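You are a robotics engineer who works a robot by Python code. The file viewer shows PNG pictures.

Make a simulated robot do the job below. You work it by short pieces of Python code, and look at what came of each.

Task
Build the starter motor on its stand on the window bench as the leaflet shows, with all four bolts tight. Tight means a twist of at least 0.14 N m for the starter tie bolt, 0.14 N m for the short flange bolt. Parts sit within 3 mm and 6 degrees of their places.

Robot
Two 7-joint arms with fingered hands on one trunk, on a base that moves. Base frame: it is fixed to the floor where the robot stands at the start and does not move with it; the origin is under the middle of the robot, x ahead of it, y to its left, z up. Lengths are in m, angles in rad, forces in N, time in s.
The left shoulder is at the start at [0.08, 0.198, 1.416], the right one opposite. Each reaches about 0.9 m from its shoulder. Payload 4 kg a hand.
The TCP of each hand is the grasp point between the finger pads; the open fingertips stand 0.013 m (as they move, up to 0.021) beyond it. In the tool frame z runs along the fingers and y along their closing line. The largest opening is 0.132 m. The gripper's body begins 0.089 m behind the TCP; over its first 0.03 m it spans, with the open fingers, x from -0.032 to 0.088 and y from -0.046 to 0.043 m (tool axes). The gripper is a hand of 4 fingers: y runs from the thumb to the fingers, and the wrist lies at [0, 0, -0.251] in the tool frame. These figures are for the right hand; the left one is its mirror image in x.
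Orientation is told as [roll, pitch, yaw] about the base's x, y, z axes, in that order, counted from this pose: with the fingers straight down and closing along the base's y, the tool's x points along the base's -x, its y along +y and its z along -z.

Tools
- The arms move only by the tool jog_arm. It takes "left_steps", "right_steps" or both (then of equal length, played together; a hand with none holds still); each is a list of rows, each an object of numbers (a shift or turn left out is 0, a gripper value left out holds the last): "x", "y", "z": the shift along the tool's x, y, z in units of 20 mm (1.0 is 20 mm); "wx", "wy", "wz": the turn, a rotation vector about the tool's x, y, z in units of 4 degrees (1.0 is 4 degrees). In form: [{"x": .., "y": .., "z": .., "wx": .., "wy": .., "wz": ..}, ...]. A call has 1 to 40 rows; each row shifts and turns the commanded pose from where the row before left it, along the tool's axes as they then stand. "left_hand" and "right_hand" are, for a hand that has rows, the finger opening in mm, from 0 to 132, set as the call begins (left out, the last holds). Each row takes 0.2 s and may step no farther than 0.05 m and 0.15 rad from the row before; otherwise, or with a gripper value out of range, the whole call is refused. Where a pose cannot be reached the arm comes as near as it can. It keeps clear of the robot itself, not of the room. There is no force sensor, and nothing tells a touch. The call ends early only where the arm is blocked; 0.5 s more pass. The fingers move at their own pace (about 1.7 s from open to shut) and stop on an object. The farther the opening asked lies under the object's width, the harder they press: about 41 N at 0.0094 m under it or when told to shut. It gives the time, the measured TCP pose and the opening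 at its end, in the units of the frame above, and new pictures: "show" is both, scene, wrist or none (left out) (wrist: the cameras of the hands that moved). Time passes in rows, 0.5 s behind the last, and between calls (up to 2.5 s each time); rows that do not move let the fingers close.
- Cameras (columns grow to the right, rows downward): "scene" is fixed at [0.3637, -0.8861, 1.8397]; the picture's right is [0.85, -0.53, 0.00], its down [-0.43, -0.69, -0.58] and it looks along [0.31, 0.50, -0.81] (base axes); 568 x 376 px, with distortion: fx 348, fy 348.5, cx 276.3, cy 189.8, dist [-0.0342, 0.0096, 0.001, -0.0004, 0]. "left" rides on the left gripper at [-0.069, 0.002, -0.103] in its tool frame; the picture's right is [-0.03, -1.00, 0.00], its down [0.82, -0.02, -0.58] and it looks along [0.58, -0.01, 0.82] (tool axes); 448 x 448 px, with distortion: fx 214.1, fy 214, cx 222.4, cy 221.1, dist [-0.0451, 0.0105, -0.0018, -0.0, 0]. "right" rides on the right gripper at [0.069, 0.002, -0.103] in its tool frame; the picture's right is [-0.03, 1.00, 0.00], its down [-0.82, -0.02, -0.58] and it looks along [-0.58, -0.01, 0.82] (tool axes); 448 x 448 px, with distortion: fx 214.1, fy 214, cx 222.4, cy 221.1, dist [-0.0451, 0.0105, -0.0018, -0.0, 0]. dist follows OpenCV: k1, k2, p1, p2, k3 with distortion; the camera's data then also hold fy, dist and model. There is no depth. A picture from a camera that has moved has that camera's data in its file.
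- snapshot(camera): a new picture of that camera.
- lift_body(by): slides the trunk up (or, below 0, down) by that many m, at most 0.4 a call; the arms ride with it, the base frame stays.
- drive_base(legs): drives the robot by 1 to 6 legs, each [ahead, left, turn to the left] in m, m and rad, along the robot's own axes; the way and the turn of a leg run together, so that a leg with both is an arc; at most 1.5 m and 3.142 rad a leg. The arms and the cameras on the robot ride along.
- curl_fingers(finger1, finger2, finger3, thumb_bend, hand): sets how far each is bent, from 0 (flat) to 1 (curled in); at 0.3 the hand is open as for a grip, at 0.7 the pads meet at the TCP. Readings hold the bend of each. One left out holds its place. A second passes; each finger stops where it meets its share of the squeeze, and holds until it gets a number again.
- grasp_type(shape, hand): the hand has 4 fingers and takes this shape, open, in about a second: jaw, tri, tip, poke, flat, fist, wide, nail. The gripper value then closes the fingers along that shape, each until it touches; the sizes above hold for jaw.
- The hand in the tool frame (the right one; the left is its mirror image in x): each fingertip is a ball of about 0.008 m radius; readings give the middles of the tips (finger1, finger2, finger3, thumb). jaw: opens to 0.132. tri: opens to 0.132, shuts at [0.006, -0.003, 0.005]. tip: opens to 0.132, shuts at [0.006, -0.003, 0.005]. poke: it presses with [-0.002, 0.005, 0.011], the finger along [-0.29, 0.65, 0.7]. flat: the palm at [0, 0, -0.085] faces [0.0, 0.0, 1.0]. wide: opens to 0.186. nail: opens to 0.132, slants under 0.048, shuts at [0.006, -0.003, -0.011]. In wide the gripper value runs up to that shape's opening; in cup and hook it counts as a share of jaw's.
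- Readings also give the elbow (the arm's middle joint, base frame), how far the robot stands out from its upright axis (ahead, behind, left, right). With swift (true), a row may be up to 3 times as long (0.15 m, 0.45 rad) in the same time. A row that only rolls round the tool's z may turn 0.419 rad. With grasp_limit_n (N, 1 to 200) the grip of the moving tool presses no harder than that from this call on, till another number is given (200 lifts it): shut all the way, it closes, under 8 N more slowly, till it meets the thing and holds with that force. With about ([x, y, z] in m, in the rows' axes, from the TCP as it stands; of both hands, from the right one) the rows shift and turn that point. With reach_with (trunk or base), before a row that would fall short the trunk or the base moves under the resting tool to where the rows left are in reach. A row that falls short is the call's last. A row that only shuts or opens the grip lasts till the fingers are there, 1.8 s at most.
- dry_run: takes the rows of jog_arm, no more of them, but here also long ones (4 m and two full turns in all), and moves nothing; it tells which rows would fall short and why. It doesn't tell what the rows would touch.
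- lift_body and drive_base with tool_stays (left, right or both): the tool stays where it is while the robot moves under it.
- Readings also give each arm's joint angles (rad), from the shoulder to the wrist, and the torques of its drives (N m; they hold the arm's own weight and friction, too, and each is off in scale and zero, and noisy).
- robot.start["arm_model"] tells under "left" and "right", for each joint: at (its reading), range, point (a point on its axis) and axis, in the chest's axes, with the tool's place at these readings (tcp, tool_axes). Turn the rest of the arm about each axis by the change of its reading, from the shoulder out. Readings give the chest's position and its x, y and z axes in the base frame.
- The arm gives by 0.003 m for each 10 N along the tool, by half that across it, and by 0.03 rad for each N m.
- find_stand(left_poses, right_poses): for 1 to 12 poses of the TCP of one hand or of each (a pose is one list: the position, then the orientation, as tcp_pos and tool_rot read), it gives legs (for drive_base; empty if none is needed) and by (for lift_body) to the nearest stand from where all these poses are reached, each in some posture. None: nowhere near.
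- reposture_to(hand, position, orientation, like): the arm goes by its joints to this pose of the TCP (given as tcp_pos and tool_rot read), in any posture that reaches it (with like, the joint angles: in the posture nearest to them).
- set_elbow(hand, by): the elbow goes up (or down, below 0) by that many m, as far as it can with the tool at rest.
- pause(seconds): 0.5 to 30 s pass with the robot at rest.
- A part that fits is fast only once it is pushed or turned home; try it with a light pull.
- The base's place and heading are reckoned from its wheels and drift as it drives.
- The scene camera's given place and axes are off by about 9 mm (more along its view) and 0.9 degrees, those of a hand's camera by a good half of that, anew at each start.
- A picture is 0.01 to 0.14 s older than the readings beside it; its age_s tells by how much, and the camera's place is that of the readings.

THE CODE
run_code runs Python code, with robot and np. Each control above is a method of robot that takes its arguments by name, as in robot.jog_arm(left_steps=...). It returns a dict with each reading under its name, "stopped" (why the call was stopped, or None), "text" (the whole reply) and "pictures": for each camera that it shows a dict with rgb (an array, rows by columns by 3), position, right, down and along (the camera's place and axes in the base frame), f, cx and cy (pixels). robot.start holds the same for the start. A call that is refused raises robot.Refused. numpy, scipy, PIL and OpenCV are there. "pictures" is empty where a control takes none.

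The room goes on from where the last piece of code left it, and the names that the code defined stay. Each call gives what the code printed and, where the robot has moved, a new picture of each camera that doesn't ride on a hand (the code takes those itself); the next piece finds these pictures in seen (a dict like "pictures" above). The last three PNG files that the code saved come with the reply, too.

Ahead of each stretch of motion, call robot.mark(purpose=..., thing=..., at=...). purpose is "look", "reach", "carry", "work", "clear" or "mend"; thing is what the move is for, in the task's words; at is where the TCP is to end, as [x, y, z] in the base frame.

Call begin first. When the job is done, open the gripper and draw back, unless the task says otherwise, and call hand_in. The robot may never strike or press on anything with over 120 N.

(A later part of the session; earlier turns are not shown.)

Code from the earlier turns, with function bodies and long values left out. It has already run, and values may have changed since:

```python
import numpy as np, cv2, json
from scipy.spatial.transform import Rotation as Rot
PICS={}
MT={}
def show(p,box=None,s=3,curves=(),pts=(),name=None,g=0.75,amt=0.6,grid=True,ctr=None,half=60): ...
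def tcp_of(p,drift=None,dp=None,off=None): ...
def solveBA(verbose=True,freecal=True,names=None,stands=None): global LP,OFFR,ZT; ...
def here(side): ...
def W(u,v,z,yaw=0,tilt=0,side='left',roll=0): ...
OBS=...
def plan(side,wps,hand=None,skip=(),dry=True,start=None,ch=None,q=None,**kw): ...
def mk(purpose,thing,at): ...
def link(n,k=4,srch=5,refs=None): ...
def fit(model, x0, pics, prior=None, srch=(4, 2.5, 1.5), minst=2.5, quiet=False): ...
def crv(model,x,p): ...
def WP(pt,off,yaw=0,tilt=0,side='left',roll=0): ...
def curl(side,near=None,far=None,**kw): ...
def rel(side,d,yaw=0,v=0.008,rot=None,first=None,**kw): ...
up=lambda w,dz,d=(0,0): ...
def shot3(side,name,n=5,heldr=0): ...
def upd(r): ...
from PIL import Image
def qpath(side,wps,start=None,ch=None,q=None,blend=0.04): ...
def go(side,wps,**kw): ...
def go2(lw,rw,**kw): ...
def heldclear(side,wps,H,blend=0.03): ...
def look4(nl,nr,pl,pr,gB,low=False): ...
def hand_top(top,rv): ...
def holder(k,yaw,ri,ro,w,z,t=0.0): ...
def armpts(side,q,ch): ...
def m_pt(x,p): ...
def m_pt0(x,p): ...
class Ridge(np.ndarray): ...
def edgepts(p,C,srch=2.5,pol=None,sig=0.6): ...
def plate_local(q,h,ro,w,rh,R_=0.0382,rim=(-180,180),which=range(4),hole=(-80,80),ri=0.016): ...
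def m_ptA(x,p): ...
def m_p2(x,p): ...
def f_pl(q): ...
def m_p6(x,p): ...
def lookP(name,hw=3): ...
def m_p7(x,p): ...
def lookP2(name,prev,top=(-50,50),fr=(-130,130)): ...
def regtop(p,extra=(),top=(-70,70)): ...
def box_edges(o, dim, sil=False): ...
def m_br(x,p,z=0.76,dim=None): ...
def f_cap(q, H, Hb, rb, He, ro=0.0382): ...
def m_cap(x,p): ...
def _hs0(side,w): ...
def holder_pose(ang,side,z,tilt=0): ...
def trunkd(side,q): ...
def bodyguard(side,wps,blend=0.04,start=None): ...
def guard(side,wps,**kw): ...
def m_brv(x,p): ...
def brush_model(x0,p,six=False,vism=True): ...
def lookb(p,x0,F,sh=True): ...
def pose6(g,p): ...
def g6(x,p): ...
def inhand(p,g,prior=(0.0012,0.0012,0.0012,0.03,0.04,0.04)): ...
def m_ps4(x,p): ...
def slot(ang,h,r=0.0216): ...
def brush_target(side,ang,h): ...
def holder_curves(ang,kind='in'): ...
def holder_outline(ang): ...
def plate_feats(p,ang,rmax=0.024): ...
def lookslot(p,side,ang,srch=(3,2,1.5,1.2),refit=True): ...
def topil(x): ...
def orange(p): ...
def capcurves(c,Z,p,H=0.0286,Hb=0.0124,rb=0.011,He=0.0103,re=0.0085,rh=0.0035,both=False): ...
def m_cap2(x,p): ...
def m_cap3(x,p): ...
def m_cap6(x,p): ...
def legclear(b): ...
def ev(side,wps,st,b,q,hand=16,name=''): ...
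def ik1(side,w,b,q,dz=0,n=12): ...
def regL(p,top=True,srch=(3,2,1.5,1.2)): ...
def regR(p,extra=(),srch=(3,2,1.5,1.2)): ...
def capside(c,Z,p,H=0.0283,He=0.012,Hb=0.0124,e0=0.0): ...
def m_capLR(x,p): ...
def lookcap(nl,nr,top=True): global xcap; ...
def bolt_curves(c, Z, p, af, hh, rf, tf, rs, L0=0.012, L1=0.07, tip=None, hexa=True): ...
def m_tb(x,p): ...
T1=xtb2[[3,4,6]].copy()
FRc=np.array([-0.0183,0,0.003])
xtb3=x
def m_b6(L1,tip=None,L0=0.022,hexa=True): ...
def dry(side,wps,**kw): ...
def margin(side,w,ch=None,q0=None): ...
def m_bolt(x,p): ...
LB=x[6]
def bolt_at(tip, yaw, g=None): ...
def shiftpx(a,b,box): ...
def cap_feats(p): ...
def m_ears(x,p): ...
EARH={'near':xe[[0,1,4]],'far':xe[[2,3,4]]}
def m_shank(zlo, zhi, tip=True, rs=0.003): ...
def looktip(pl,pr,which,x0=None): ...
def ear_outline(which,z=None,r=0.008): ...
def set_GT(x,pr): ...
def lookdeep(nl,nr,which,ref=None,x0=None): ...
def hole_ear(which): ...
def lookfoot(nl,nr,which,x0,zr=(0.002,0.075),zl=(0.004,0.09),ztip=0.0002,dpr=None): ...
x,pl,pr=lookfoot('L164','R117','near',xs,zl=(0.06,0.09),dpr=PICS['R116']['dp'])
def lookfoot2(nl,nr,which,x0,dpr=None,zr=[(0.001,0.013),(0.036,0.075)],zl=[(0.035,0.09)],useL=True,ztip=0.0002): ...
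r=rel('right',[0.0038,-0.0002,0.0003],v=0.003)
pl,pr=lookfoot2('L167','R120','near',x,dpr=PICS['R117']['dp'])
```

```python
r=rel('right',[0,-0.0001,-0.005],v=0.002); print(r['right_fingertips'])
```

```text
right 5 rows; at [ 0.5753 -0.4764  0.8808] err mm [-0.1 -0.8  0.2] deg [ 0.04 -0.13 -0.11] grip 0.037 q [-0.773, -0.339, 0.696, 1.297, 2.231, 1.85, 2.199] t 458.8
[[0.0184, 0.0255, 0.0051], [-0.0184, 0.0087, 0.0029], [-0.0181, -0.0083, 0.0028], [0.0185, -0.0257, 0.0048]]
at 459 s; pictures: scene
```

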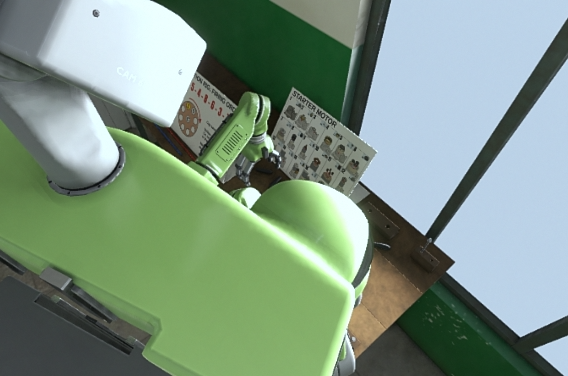

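```python
pl,pr=lookfoot2('L168','R121','near',x,dpr=PICS['R117']['dp'])
Image.fromarray(np.hstack([show(PICS[n],box=(140,315,200,375),s=10) for n in ('L163','L167','L168')])).save('a.png')
```

```text
[[-0.0184, 0.0087, 0.0029], [-0.0181, -0.0083, 0.0028]]
at 459 s; pictures: b.png, a.png
```

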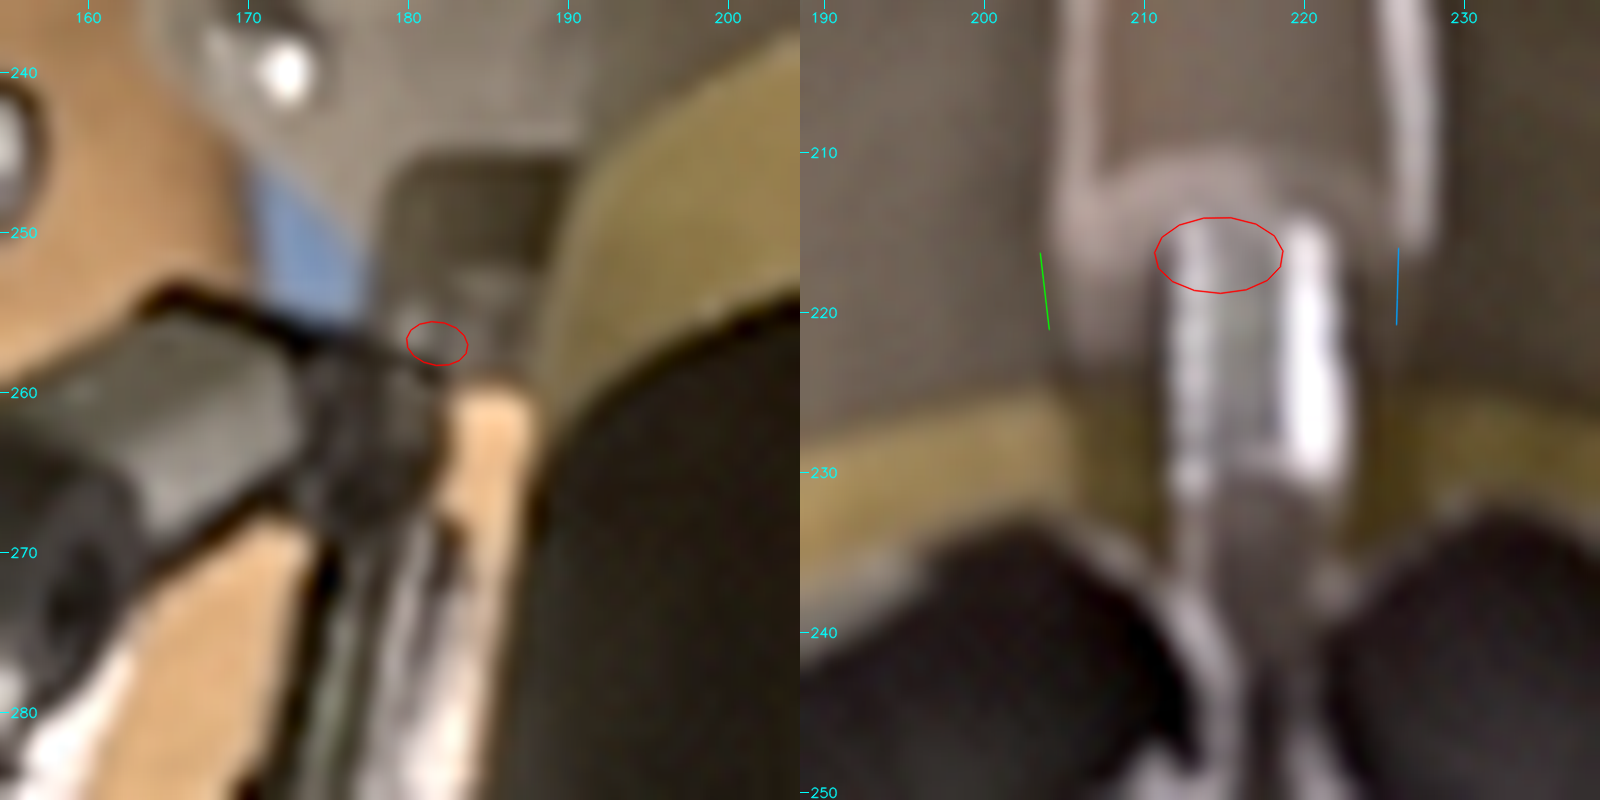

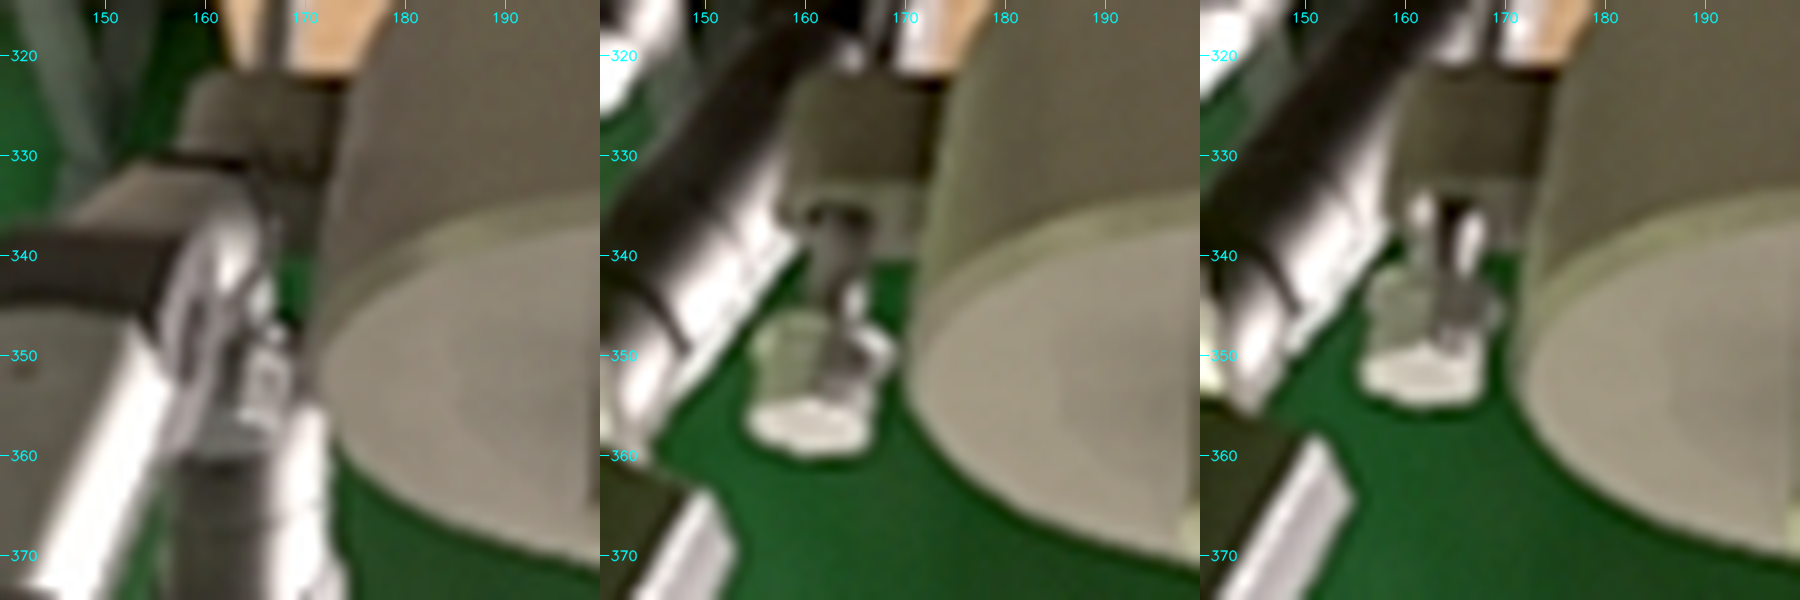

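```python
mk('clear','starter tie bolt',here('right')[0]+[-0.04,0,0.02])
r=upd(robot.jog_arm(right_steps=[{'z':0.}],right_hand=44.,grasp_limit_n=5)); print(r['right_fingertips'],r['t'])
OBS['bolt1']=('cyl',0.5940,-0.4752,0.0035,0.99); OBS.pop('tiebolts',None)
hv=WP(T1+[0,0,0.022],FRc,90,0,'right')
rw=[up(here('right'),0.012,(-0.035,-0.003)),W(0.565,-0.57,0.925,20,14,'right'),W(0.76,-0.72,0.95,60,4,'right'),up(hv,0.015,(-0.03,0)),hv]
print(guard('right',rw)); plan('right',rw,hand=44,blend=0.025); print(min(margin('right',w)[0] for w in rw))
```

```text
[[0.0182, 0.0305, 0.0057], [-0.018, 0.029, 0.0049], [-0.018, -0.0284, 0.005], [0.0176, -0.0301, 0.0046]] 460.1
0.077
right 17 rows; every row is in reach | close: {('hand', 'motor'): (0.016, 0), ('hand', 'boss'): (0.027, 0), ('hand', 'hear1'): (0.024, 0), ('hand', 'ear1b'): (0.022, 9), ('hand', 'bolt1'): (0.019, 0)} of 59 | ik 0.0003 [ 0.52  0.54  0.52  0.39  2.6   1.75 -0.58]
0.352
at 460 s; pictures: scene
```

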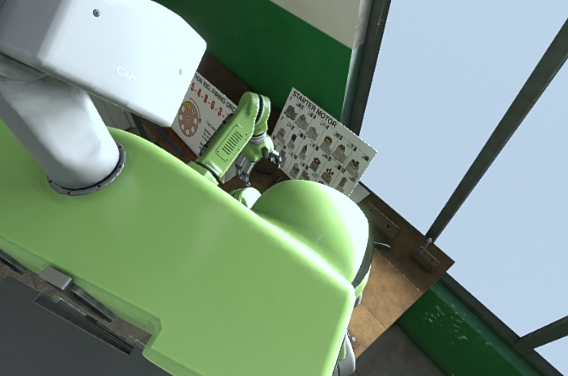

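```python
pl,pr=lookfoot2('L169','R122','near',x,dpr=PICS['R117']['dp'])
Image.fromarray(np.hstack([show(PICS[n],box=(140,315,200,375),s=10) for n in ('L167','L168','L169')])).save('a.png')
```

```text
[[-0.018, 0.029, 0.0049], [-0.018, -0.0284, 0.005]]
at 460 s; pictures: b.png, a.png
```

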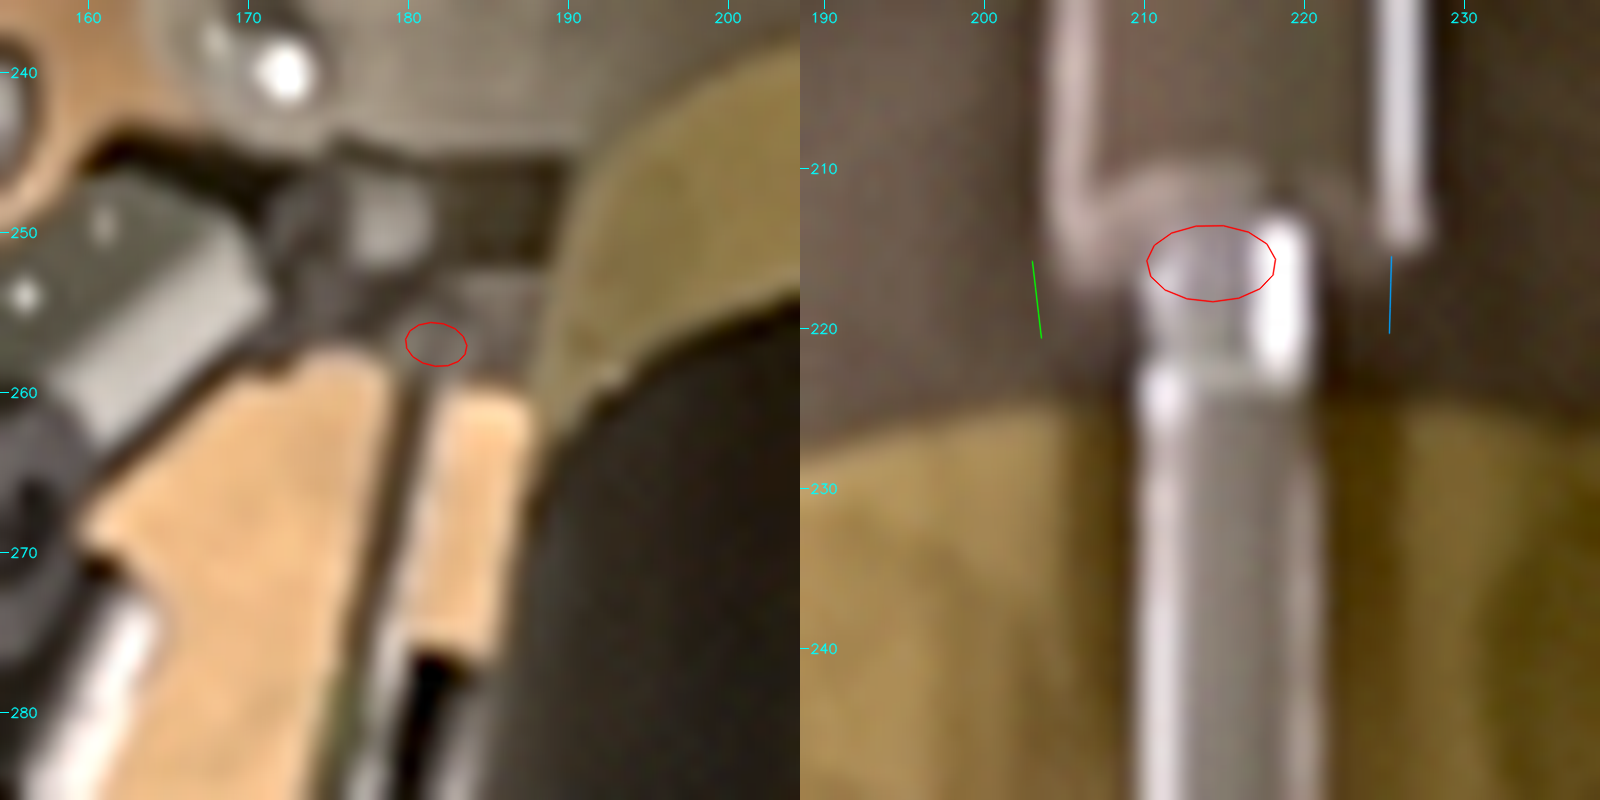

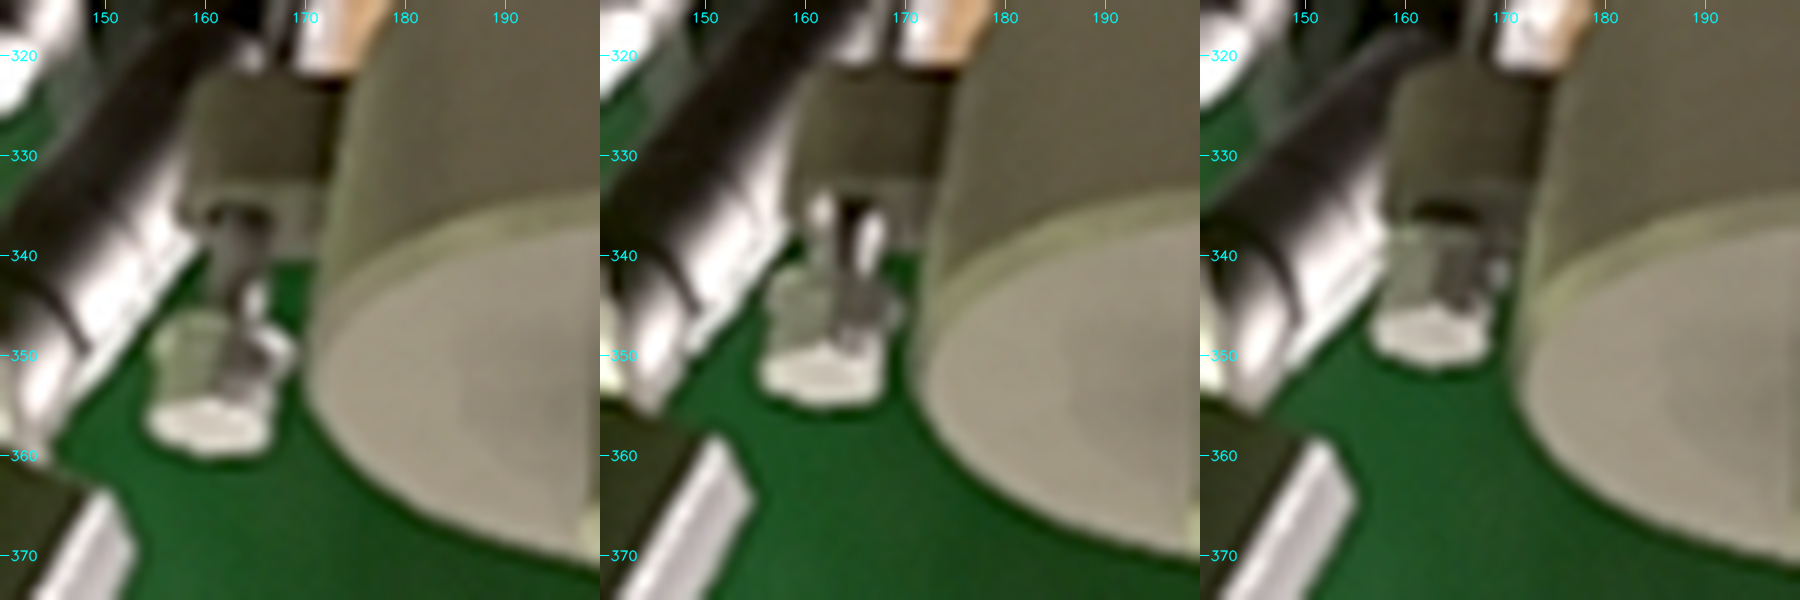

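```python
rw=[up(here('right'),0.012,(-0.032,-0.003)),W(0.575,-0.565,0.915,15,14,'right'),W(0.72,-0.635,0.925,50,6,'right'),up(hv,0.012,(-0.04,0.02)),hv]
g_=guard('right',rw); print(g_); plan('right',rw,hand=44,blend=0.025)
mk('reach','starter tie bolt',hv[0]+[0,0,-0.035])
if g_>=0.08: r=go('right',rw,blend=0.025,ramp=3.0)
```

```text
0.096
right 17 rows; every row is in reach | close: {('hand', 'motor'): (0.015, 0), ('hand', 'boss'): (0.027, 0), ('hand', 'hear1'): (0.024, 0), ('hand', 'ear1b'): (0.012, 8), ('hand', 'bolt1'): (0.012, 6)} of 57 | ik 0.0003 [ 0.52  0.54  0.51  0.4   2.6   1.75 -0.58]
right 18 rows; at [ 0.9295 -0.8269  0.9163] err mm [-1.4 -1.5  0.1] deg [0.03 0.12 0.17] grip 0.044 q [0.518, 0.511, 0.534, 0.445, 2.58, 1.799, -0.602] t 464.9
at 465 s; pictures: scene
```

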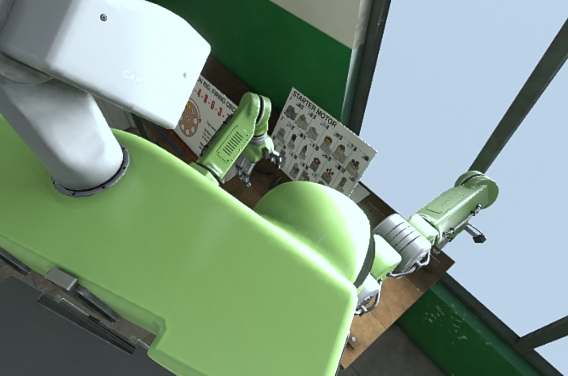

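```python
def looktb(name,c0):
    p=shot3('right',name,n=8); refs={x for kk in MT for x in kk[1:]}-{name}
    print(link(name,4,6,refs)); solveBA(1,False,[name],[])
    m=m_b6(0.085); x=fit(m,np.r_[c0,0,0,0],[p],prior=[0.003,0.003,0.0002,0.1,0.003,0.006],srch=(3,2,1.5,1.2))
    P,R=tcp_of(p); print('head in tool',(R.T@(x[:3]-P)*1000).round(2),p['tips'][1:3].tolist())
    show(p,ctr=x[:3]+[0,0,-0.015],half=50,s=9,curves=crv(m,x,p),name='a.png'); return x,p
T1=xtb3[[3,4,6]].copy()
x,p=looktb('R123',T1); x1=x
```

```text
[('R102', 52, [0.0, 0.6]), ('R103', 35, [-0.1, 0.8]), ('R2', 56, [-0.1, 1.0]), ('L105', 10, [-0.2, 0.4])]
R123 [ 0.1  0.4  0.3 -0.1  0.2 -1.9]
fit [ 931.  -807.   891.4   -1.7   -0.1   -4. ] +- [ 0.15  0.22  0.2  80.79  2.99  3.5 ] rms px 0.3 n 46
head in tool [-19.44  -1.34  25.14] [[-0.018, 0.029, 0.0049], [-0.0174, -0.0297, 0.005]]
a.png R123 box (165, 163, 265, 263) s 9
at 465 s; pictures: a.png
```

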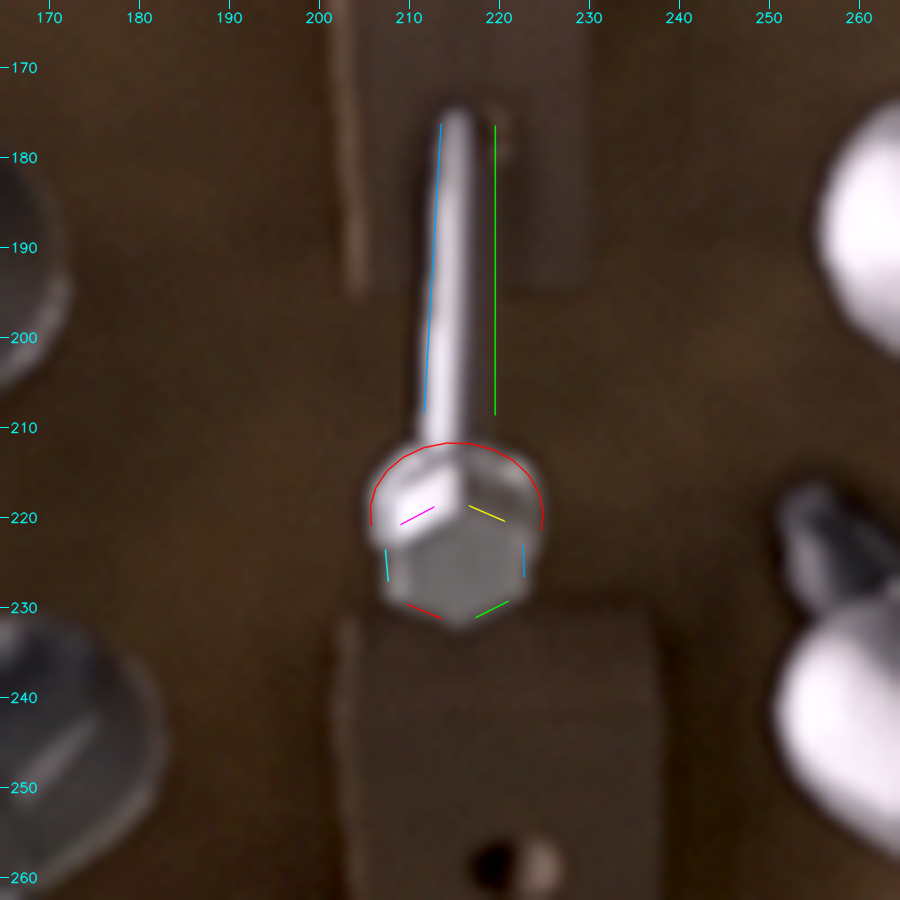

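```python
P,R=here('right'); d=R@np.array([-0.0014,-0.00134,0.0374]); print(d)
r=go('right',[(P+d,R)],hand=20,v=0.01)
```

```text
[ 0.0012  0.0014 -0.0374]
right 6 rows; at [ 0.9315 -0.8255  0.8807] err mm [ 0.6 -0.4  1.5] deg [0.02 0.06 0.07] grip 0.0196 q [0.515, 0.616, 0.356, 0.403, 2.648, 1.648, -0.531] t 466.6
at 467 s; pictures: scene
```

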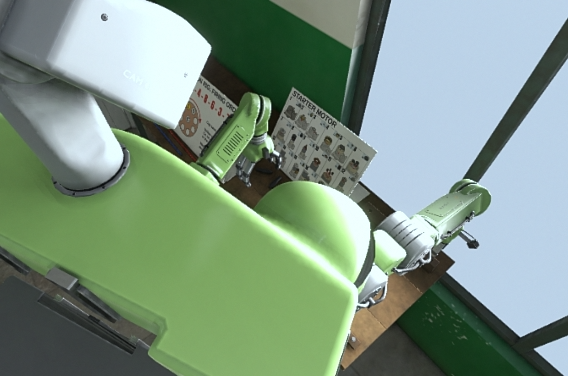

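```python
x,p=looktb('R124',x1[:3]); x1=x
```

```text
[('R123', 70, [0.4, 1.0]), ('R102', 41, [0.2, 1.1]), ('R103', 31, [0.3, 1.0]), ('R2', 41, [0.5, 1.3])]
R124 [ 0.1  0.9 -0.5  1.1  0.6 -1. ]
fit [ 931.  -807.   891.4   -5.2    0.    -2.4] +- [ 0.1   0.25  0.2  69.34  2.99  2.82] rms px 0.26 n 53
head in tool [-17.63   0.71 -11.19] [[-0.0182, 0.0175, 0.0047], [-0.0183, -0.0174, 0.0048]]
a.png R124 box (167, 192, 267, 292) s 9
at 467 s; pictures: a.png
```

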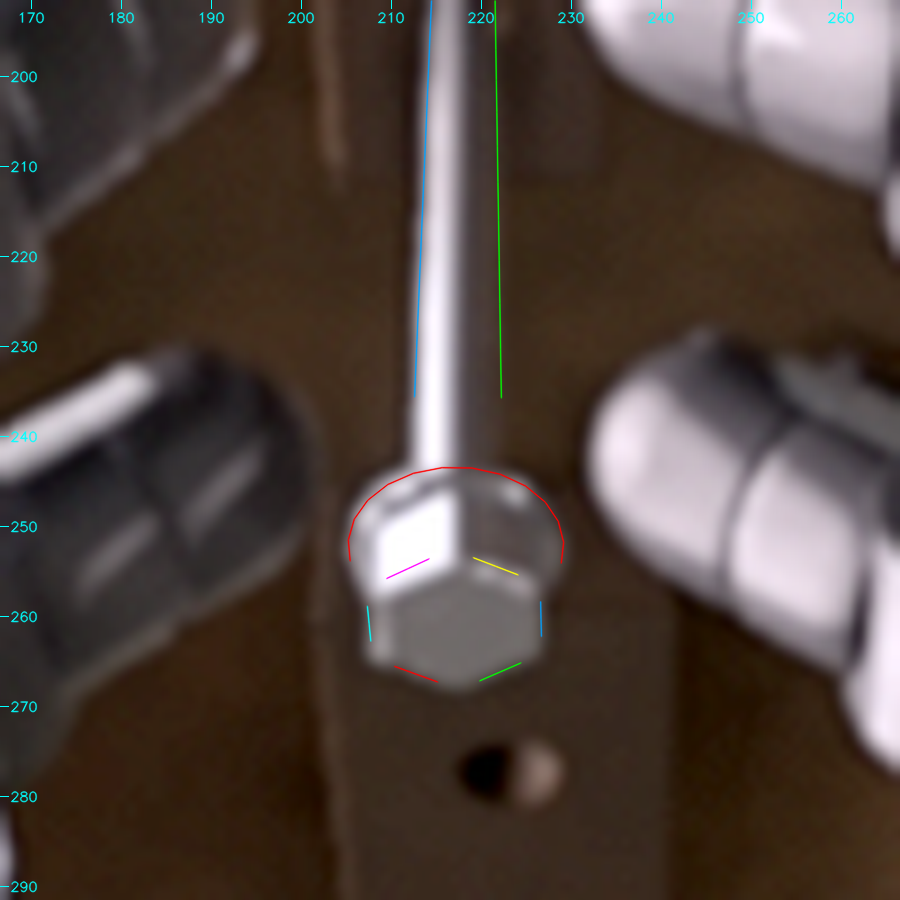

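```python
r=curl('right',far=0.72)
```

```text
right tips [[0.0173, 0.0175, 0.0043], [-0.0181, 0.0111, 0.0047], [-0.0182, -0.0093, 0.0039], [0.018, -0.019, 0.0055]] bend [0.64, 0.69, 0.7, 0.64] shape fingers grip 0.0212 t 467.9
at 468 s; pictures: scene
```

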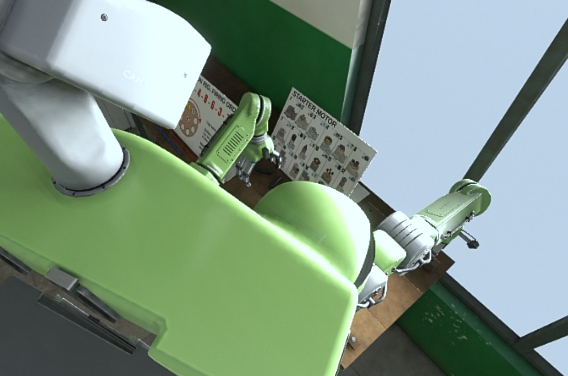

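```python
p=shot3('right','R125',n=8); p['dp']=PICS['R124']['dp'].copy(); print(p['tips'])
m=m_b6(0.085); x=fit(m,x1+[0,0,0.0008,0,0,0],[p],prior=[0.001,0.0005,0.0015,0.1,0.005,0.01],srch=(3,2,1.5,1.2)); GT=g6(x,p); print('head in tool',(GT[0]*1000).round(2),'axis in tool',GT[1][:,2].round(4))
show(p,ctr=x[:3]+[0,0,-0.015],half=50,s=9,curves=crv(m,x,p),name='a.png')
GT=(GT[0],Rot.from_rotvec(np.cross(GT[1][:,2],[0,0,-1])).as_matrix()@GT[1])
ins=bolt_at([0.6915,-0.4752,0.982],180)
rw=[up(here('right'),0.075),bolt_at([0.83,-0.66,0.94],125),bolt_at([0.725,-0.52,0.984],168),ins]
HT=np.array([np.r_[GT[0]+GT[1]@np.array([0,0,-z]),0.003] for z in np.linspace(0,LB-0.003,30)])
print(guard('right',rw),[margin('right',w,q0=q)[0] for w,q in zip(rw,[qpath('right',rw[:i+1])[-1] for i in range(4)])]); plan('right',rw,hand=20,blend=0.025); heldclear('right',rw,HT,blend=0.025); go2([here('left')],rw,test=True,blend=0.025)
```

```text
[[ 0.0173  0.0175  0.0043]
 [-0.0181  0.0111  0.0047]
 [-0.0182 -0.0093  0.0039]
 [ 0.018  -0.019   0.0055]]
fit [ 930.7 -807.1  891.5  -16.8    0.4   -5.2] +- [ 0.13  0.45  0.47 69.53  4.97  3.39] rms px 0.35 n 41
head in tool [-17.6    1.13 -11.13] axis in tool [-0.0013  0.0086 -1.    ]
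a.png R125 box (168, 192, 268, 292) s 9
0.149 [np.float64(0.464), np.float64(0.419), np.float64(0.233), np.float64(0.262)]
right 16 rows; every row is in reach | close: {} of 52 | ik 0.0002 [-0.31 -0.03  1.55  0.38  2.2   2.44 -1.71]
held clear {'bench': (0.006, 0), 'ear2': (0.007, 102), 'motor': (0.006, 103), 'comm': (0.034, 103)}
16 rows every row is in reach gap 0.056
at 468 s; pictures: scene, a.png
```

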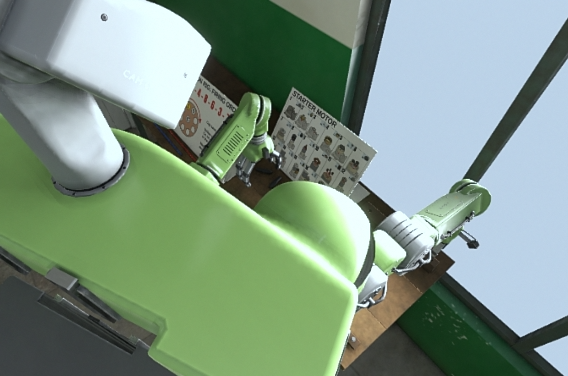

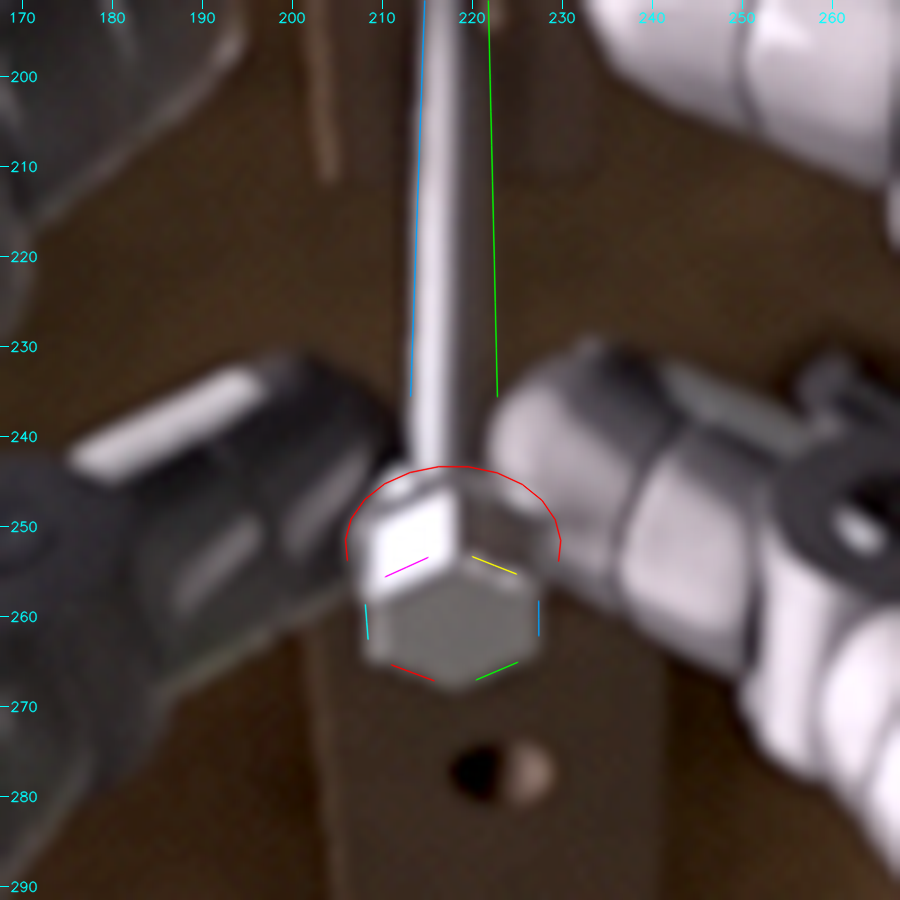

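```python
mk('carry','starter tie bolt',ins[0]+[-0.002,0,-0.11])
r=go('right',rw,blend=0.025,ramp=3.0,pre=1); print(r['right_fingertips'],[l for l in r['text'].split('\n') if 'reach' in l])
```

```text
right 17 rows; at [ 0.7069 -0.4753  1.0988] err mm [-2.2 -1.2 -2.9] deg [-0.25 -0.3  -0.2 ] grip 0.0212 q [-0.319, -0.047, 1.517, 0.449, 2.169, 2.473, -1.733] t 472.5
[[0.0173, 0.0175, 0.0043], [-0.0176, 0.0097, 0.0038], [-0.0181, -0.0087, 0.0041], [0.018, -0.019, 0.0055]] []
at 473 s; pictures: scene
```

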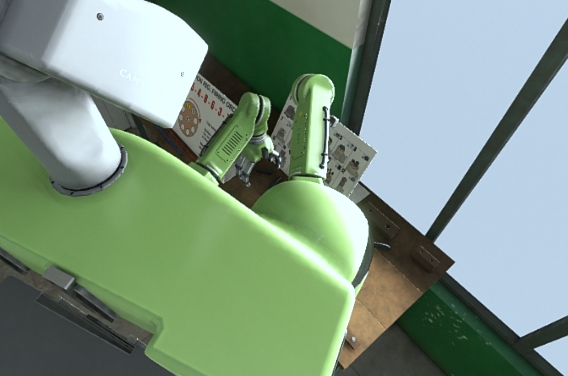

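```python
pl=shot3('left','L170',n=8); pr=shot3('right','R126',n=8); pl['dp']=PICS['L163']['dp'].copy(); pr['dp']=np.array([0,0.001,0,0,0,0.])
print(shiftpx(PICS['R125'],pr,(204,243,231,270)))
x0=np.r_[pose6(GT,pr),LB]; tipx=x0[:3]+[0,0,-LB]
Image.fromarray(np.hstack([show(pl,ctr=tipx,half=30,s=15,curves=crv(m_bolt,x0,pl)+cap_feats(pl)),show(pr,ctr=tipx,half=30,s=15,curves=crv(m_bolt,x0,pr)+ear_outline('far'))])).save('b.png')
show(pr,box=(150,130,290,280),s=6,name='a.png');
```

```text
[6.88 0.9 ]
a.png R126 box (150, 130, 290, 280) s 6
at 473 s; pictures: b.png, a.png
```

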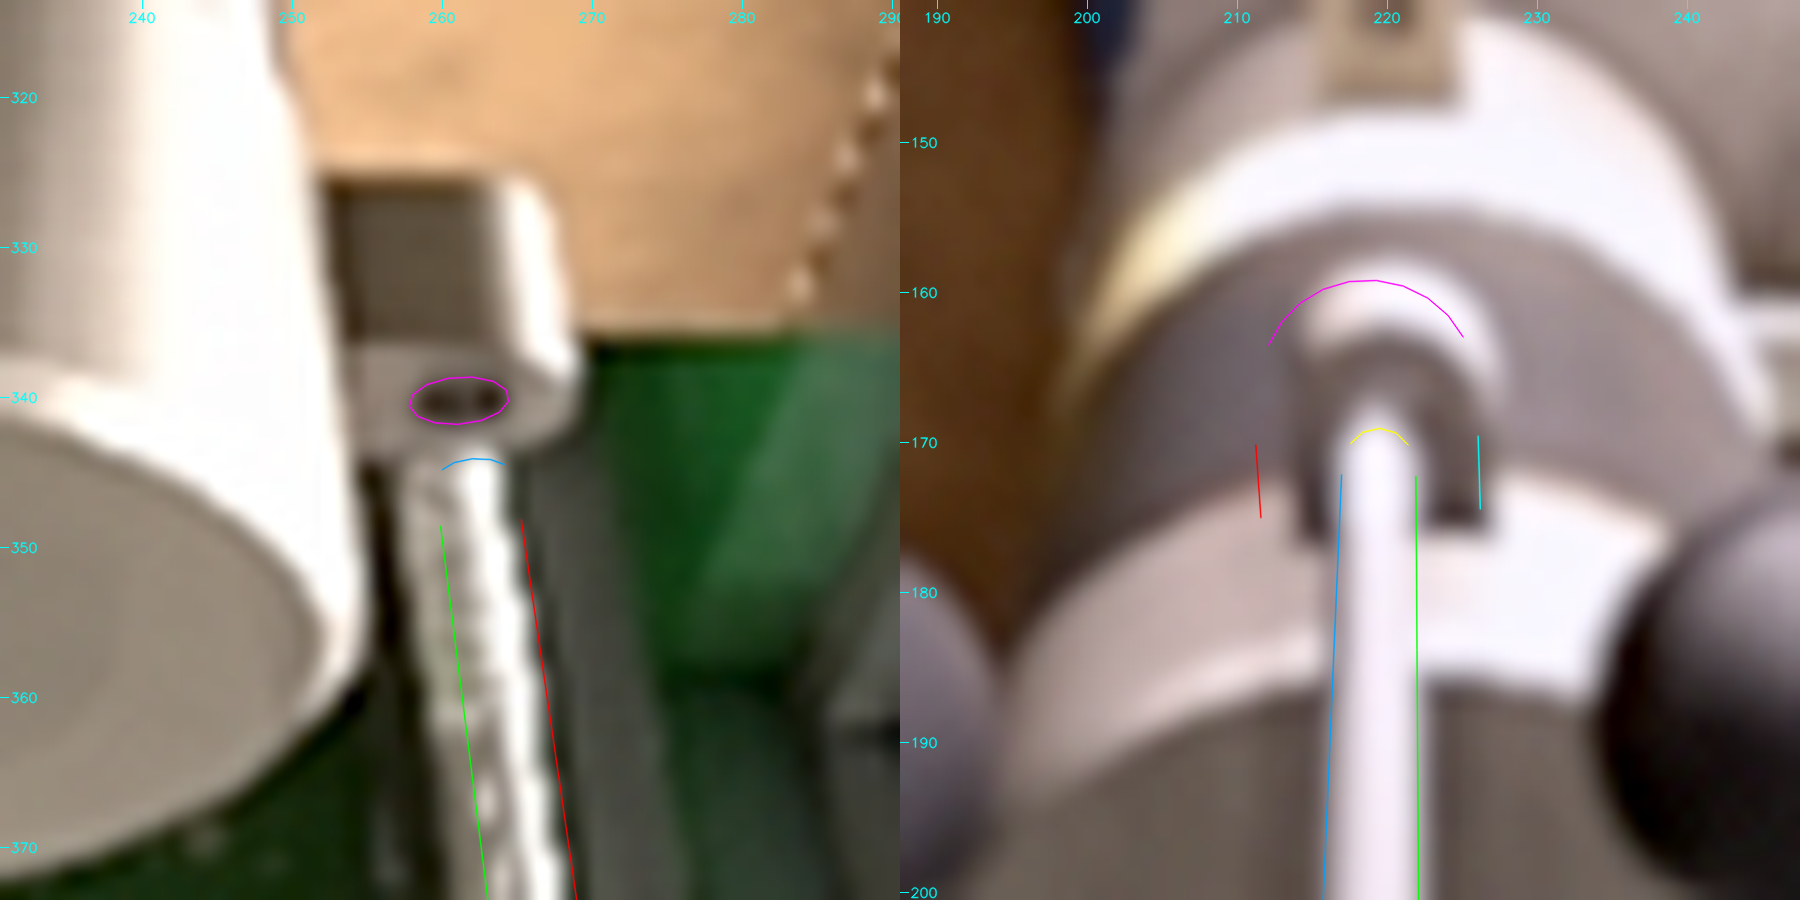

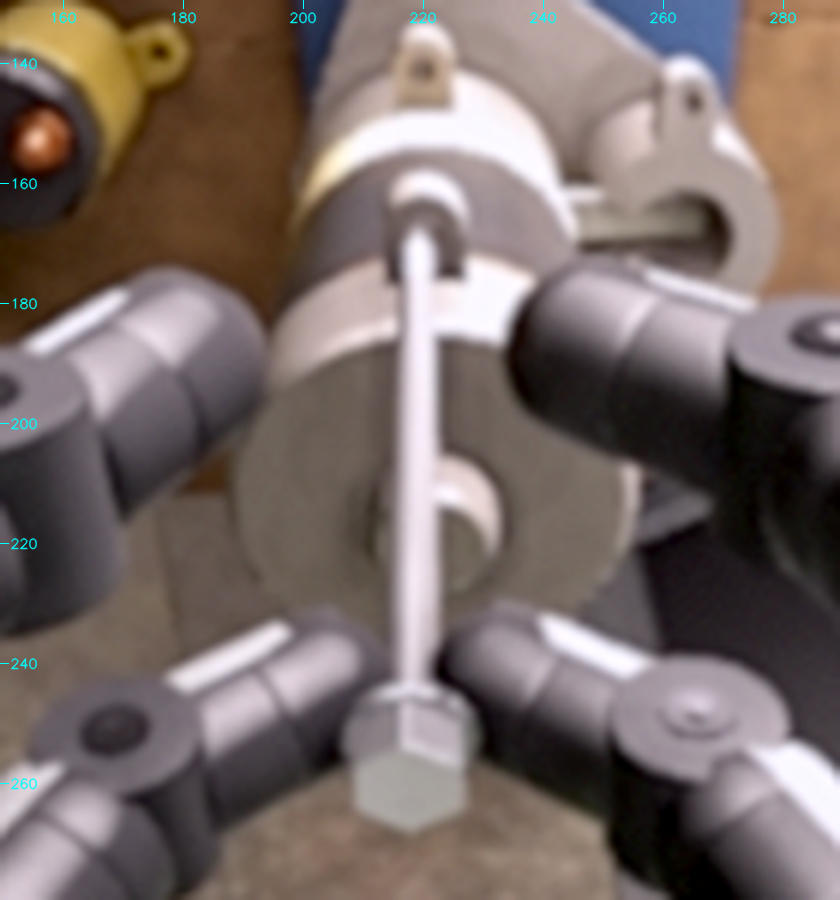

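```python
pr['dp']=np.array([0.001,0.0025,0,0,0,0.])
xb=pose6(GT,pr); x0=np.r_[EARH['far']+[-0.001,0.001,0.004],0,0]
x=looktip(pl,pr,'far',x0)
```

```text
reg L170 [-0.1  1.5 -0.  -0.3 -0.3 -0.2] rms px 0.39 91
reg R126 [-1.6  2.3 -0.   0.1  0.2 -0.1] rms px 0.39 45
fit [ 688.6 -474.1  978.4    3.7    4.8] +- [0.24 0.26 0.43 6.04 4.  ] rms px 0.39 n 78
tip - hole mm [-0.93  0.84  3.73] lean deg [0.21 0.28] | by grip [-1.  1.  4.]
at 473 s; pictures: b.png
```

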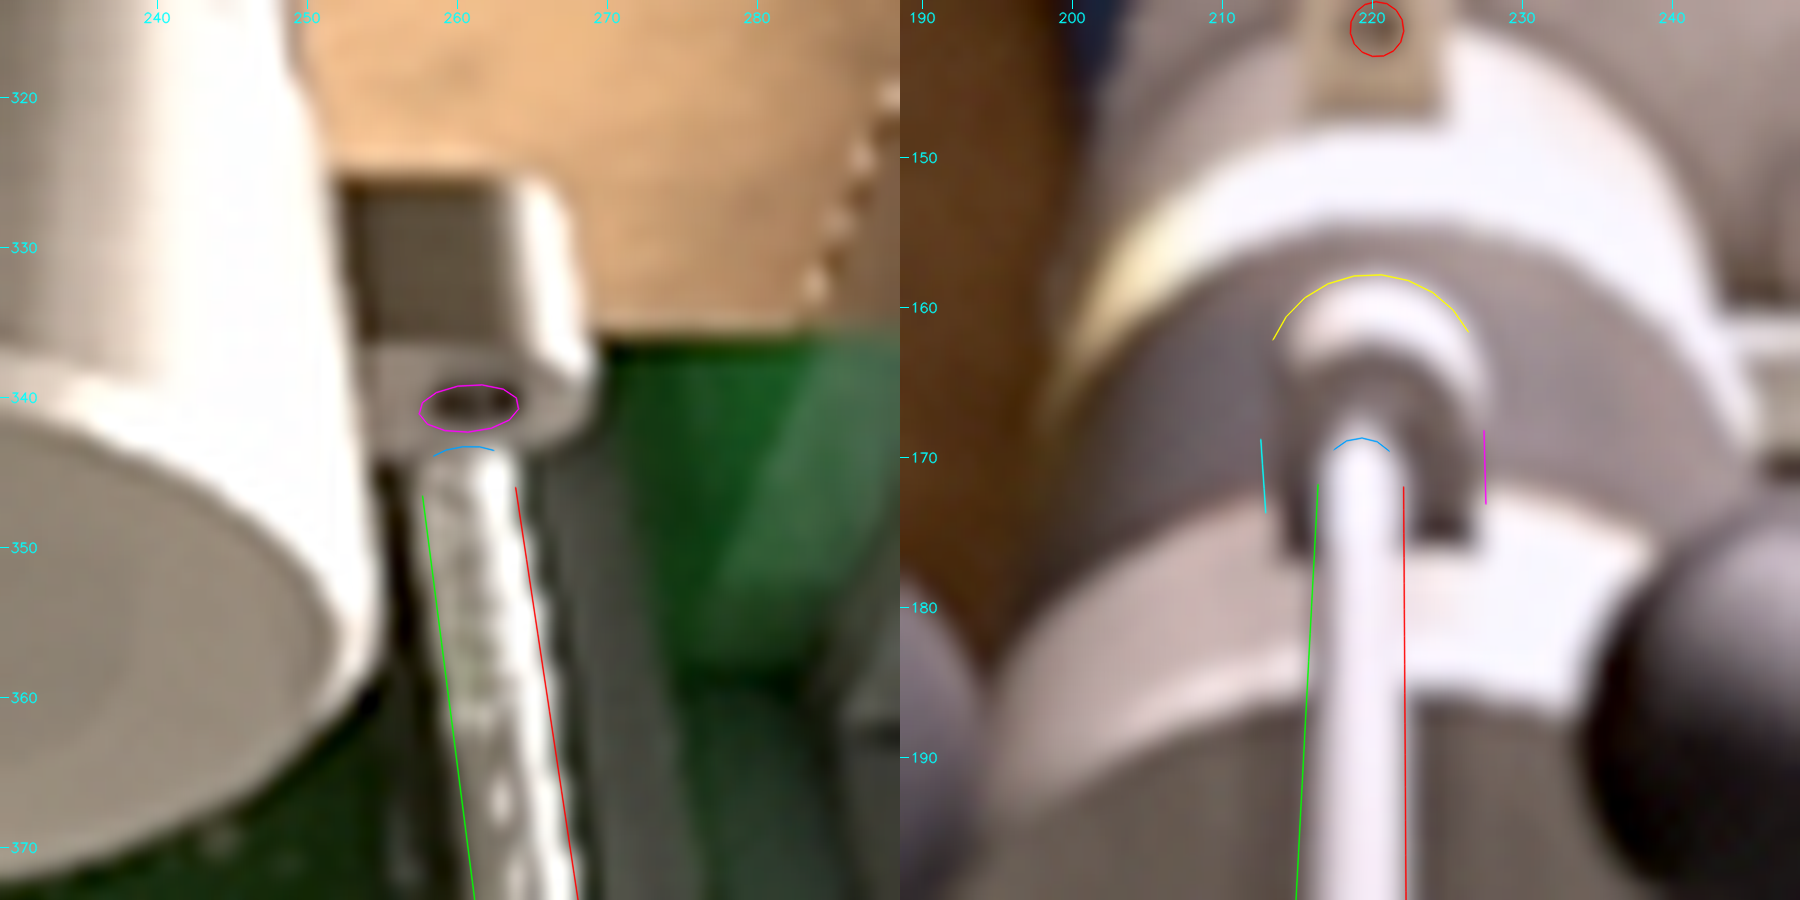

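```python
import inspect
pr=PICS['R126']; GT=set_GT(x,pr); print(GT)
mk('carry','starter tie bolt',here('right')[0]+[0,0,-0.1])
r=rel('right',[0.0006,-0.0005,-0.0018])
```

```text
(array([-0.0164,  0.0008, -0.0105]), array([[ 0.0182, -0.9998,  0.0087],
       [-0.9998, -0.0183, -0.0006],
       [ 0.0008, -0.0087, -1.    ]]))
right 1 rows; at [ 0.7085 -0.4757  1.0982] err mm [ 2.3 -2.4  1.2] deg [ 0.01 -0.   -0.04] grip 0.0212 q [-0.318, -0.044, 1.511, 0.45, 2.173, 2.47, -1.731] t 473.3
at 473 s; pictures: scene
```

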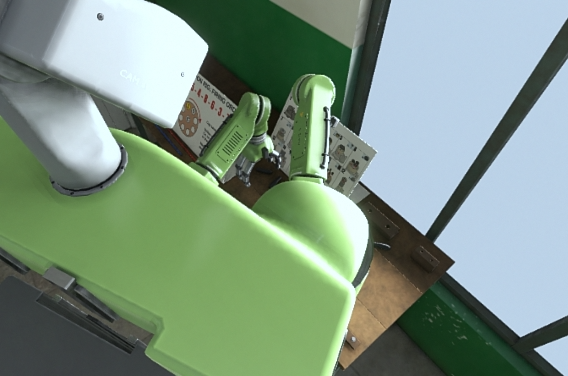

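```python
pl=shot3('left','L171',n=8); pr=shot3('right','R127',n=8); pl['dp']=PICS['L170']['dp'].copy(); pr['dp']=PICS['R126']['dp'].copy()
x=looktip(pl,pr,'far')
```

```text
reg L171 [-0.1  1.5 -0.2 -0.  -0.5 -0.4] rms px 0.41 94
reg R127 [-1.9  2.4  0.   0.1  0.3 -0.1] rms px 0.33 49
fit [ 689.4 -473.8  977.2   10.5   -0. ] +- [0.22 0.25 0.3  5.74 3.97] rms px 0.35 n 79
tip - hole mm [-0.12  1.14  2.57] lean deg [ 0.6 -0. ] | by grip [0.42 0.64 3.17]
at 473 s; pictures: b.png
```

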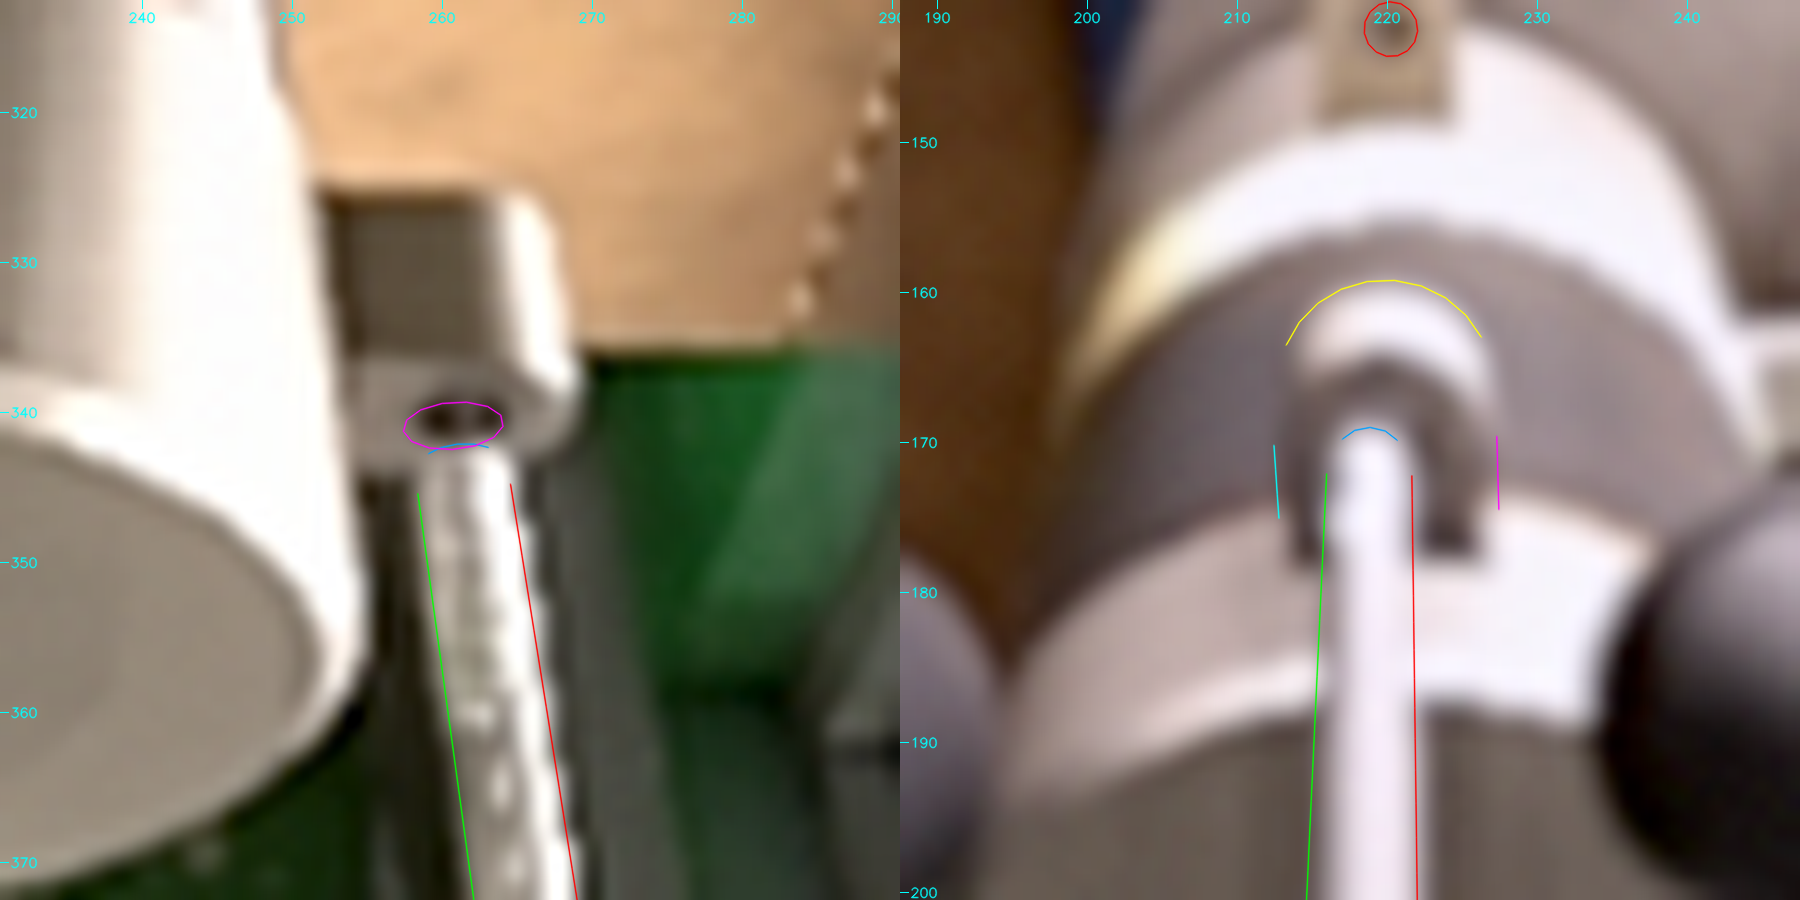

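```python
r=rel('right',[0.0,-0.0009,-0.001])
```

```text
right 1 rows; at [ 0.7082 -0.4759  1.0976] err mm [ 1.3 -1.9  0.4] deg [-0.03  0.03  0.03] grip 0.0212 q [-0.316, -0.047, 1.51, 0.454, 2.175, 2.466, -1.73] t 473.9
at 474 s; pictures: scene
```

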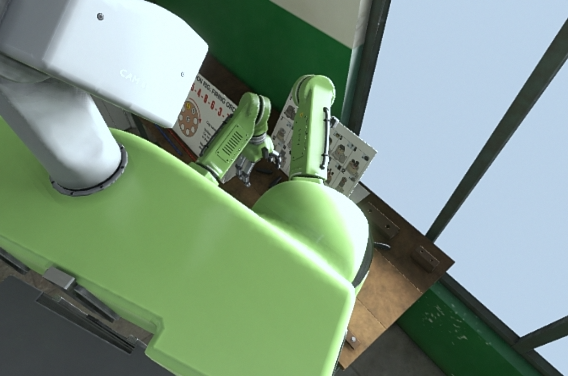

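```python
pl=shot3('left','L172',n=8); pr=shot3('right','R128',n=8); pl['dp']=PICS['L171']['dp'].copy(); pr['dp']=PICS['R127']['dp'].copy()
x=looktip(pl,pr,'far')
```

```text
reg L172 [-0.1  1.4 -0.3 -0.1 -0.6 -0.3] rms px 0.41 92
reg R128 [-1.4  2.3 -0.   0.1  0.2 -0.1] rms px 0.39 48
fit [ 689.  -474.3  976.1   14.2   -0.7] +- [0.23 0.25 0.31 6.01 3.94] rms px 0.31 n 75
tip - hole mm [-0.53  0.73  1.47] lean deg [ 0.81 -0.04] | by grip [0.42 0.15 2.53]
at 474 s; pictures: b.png
```

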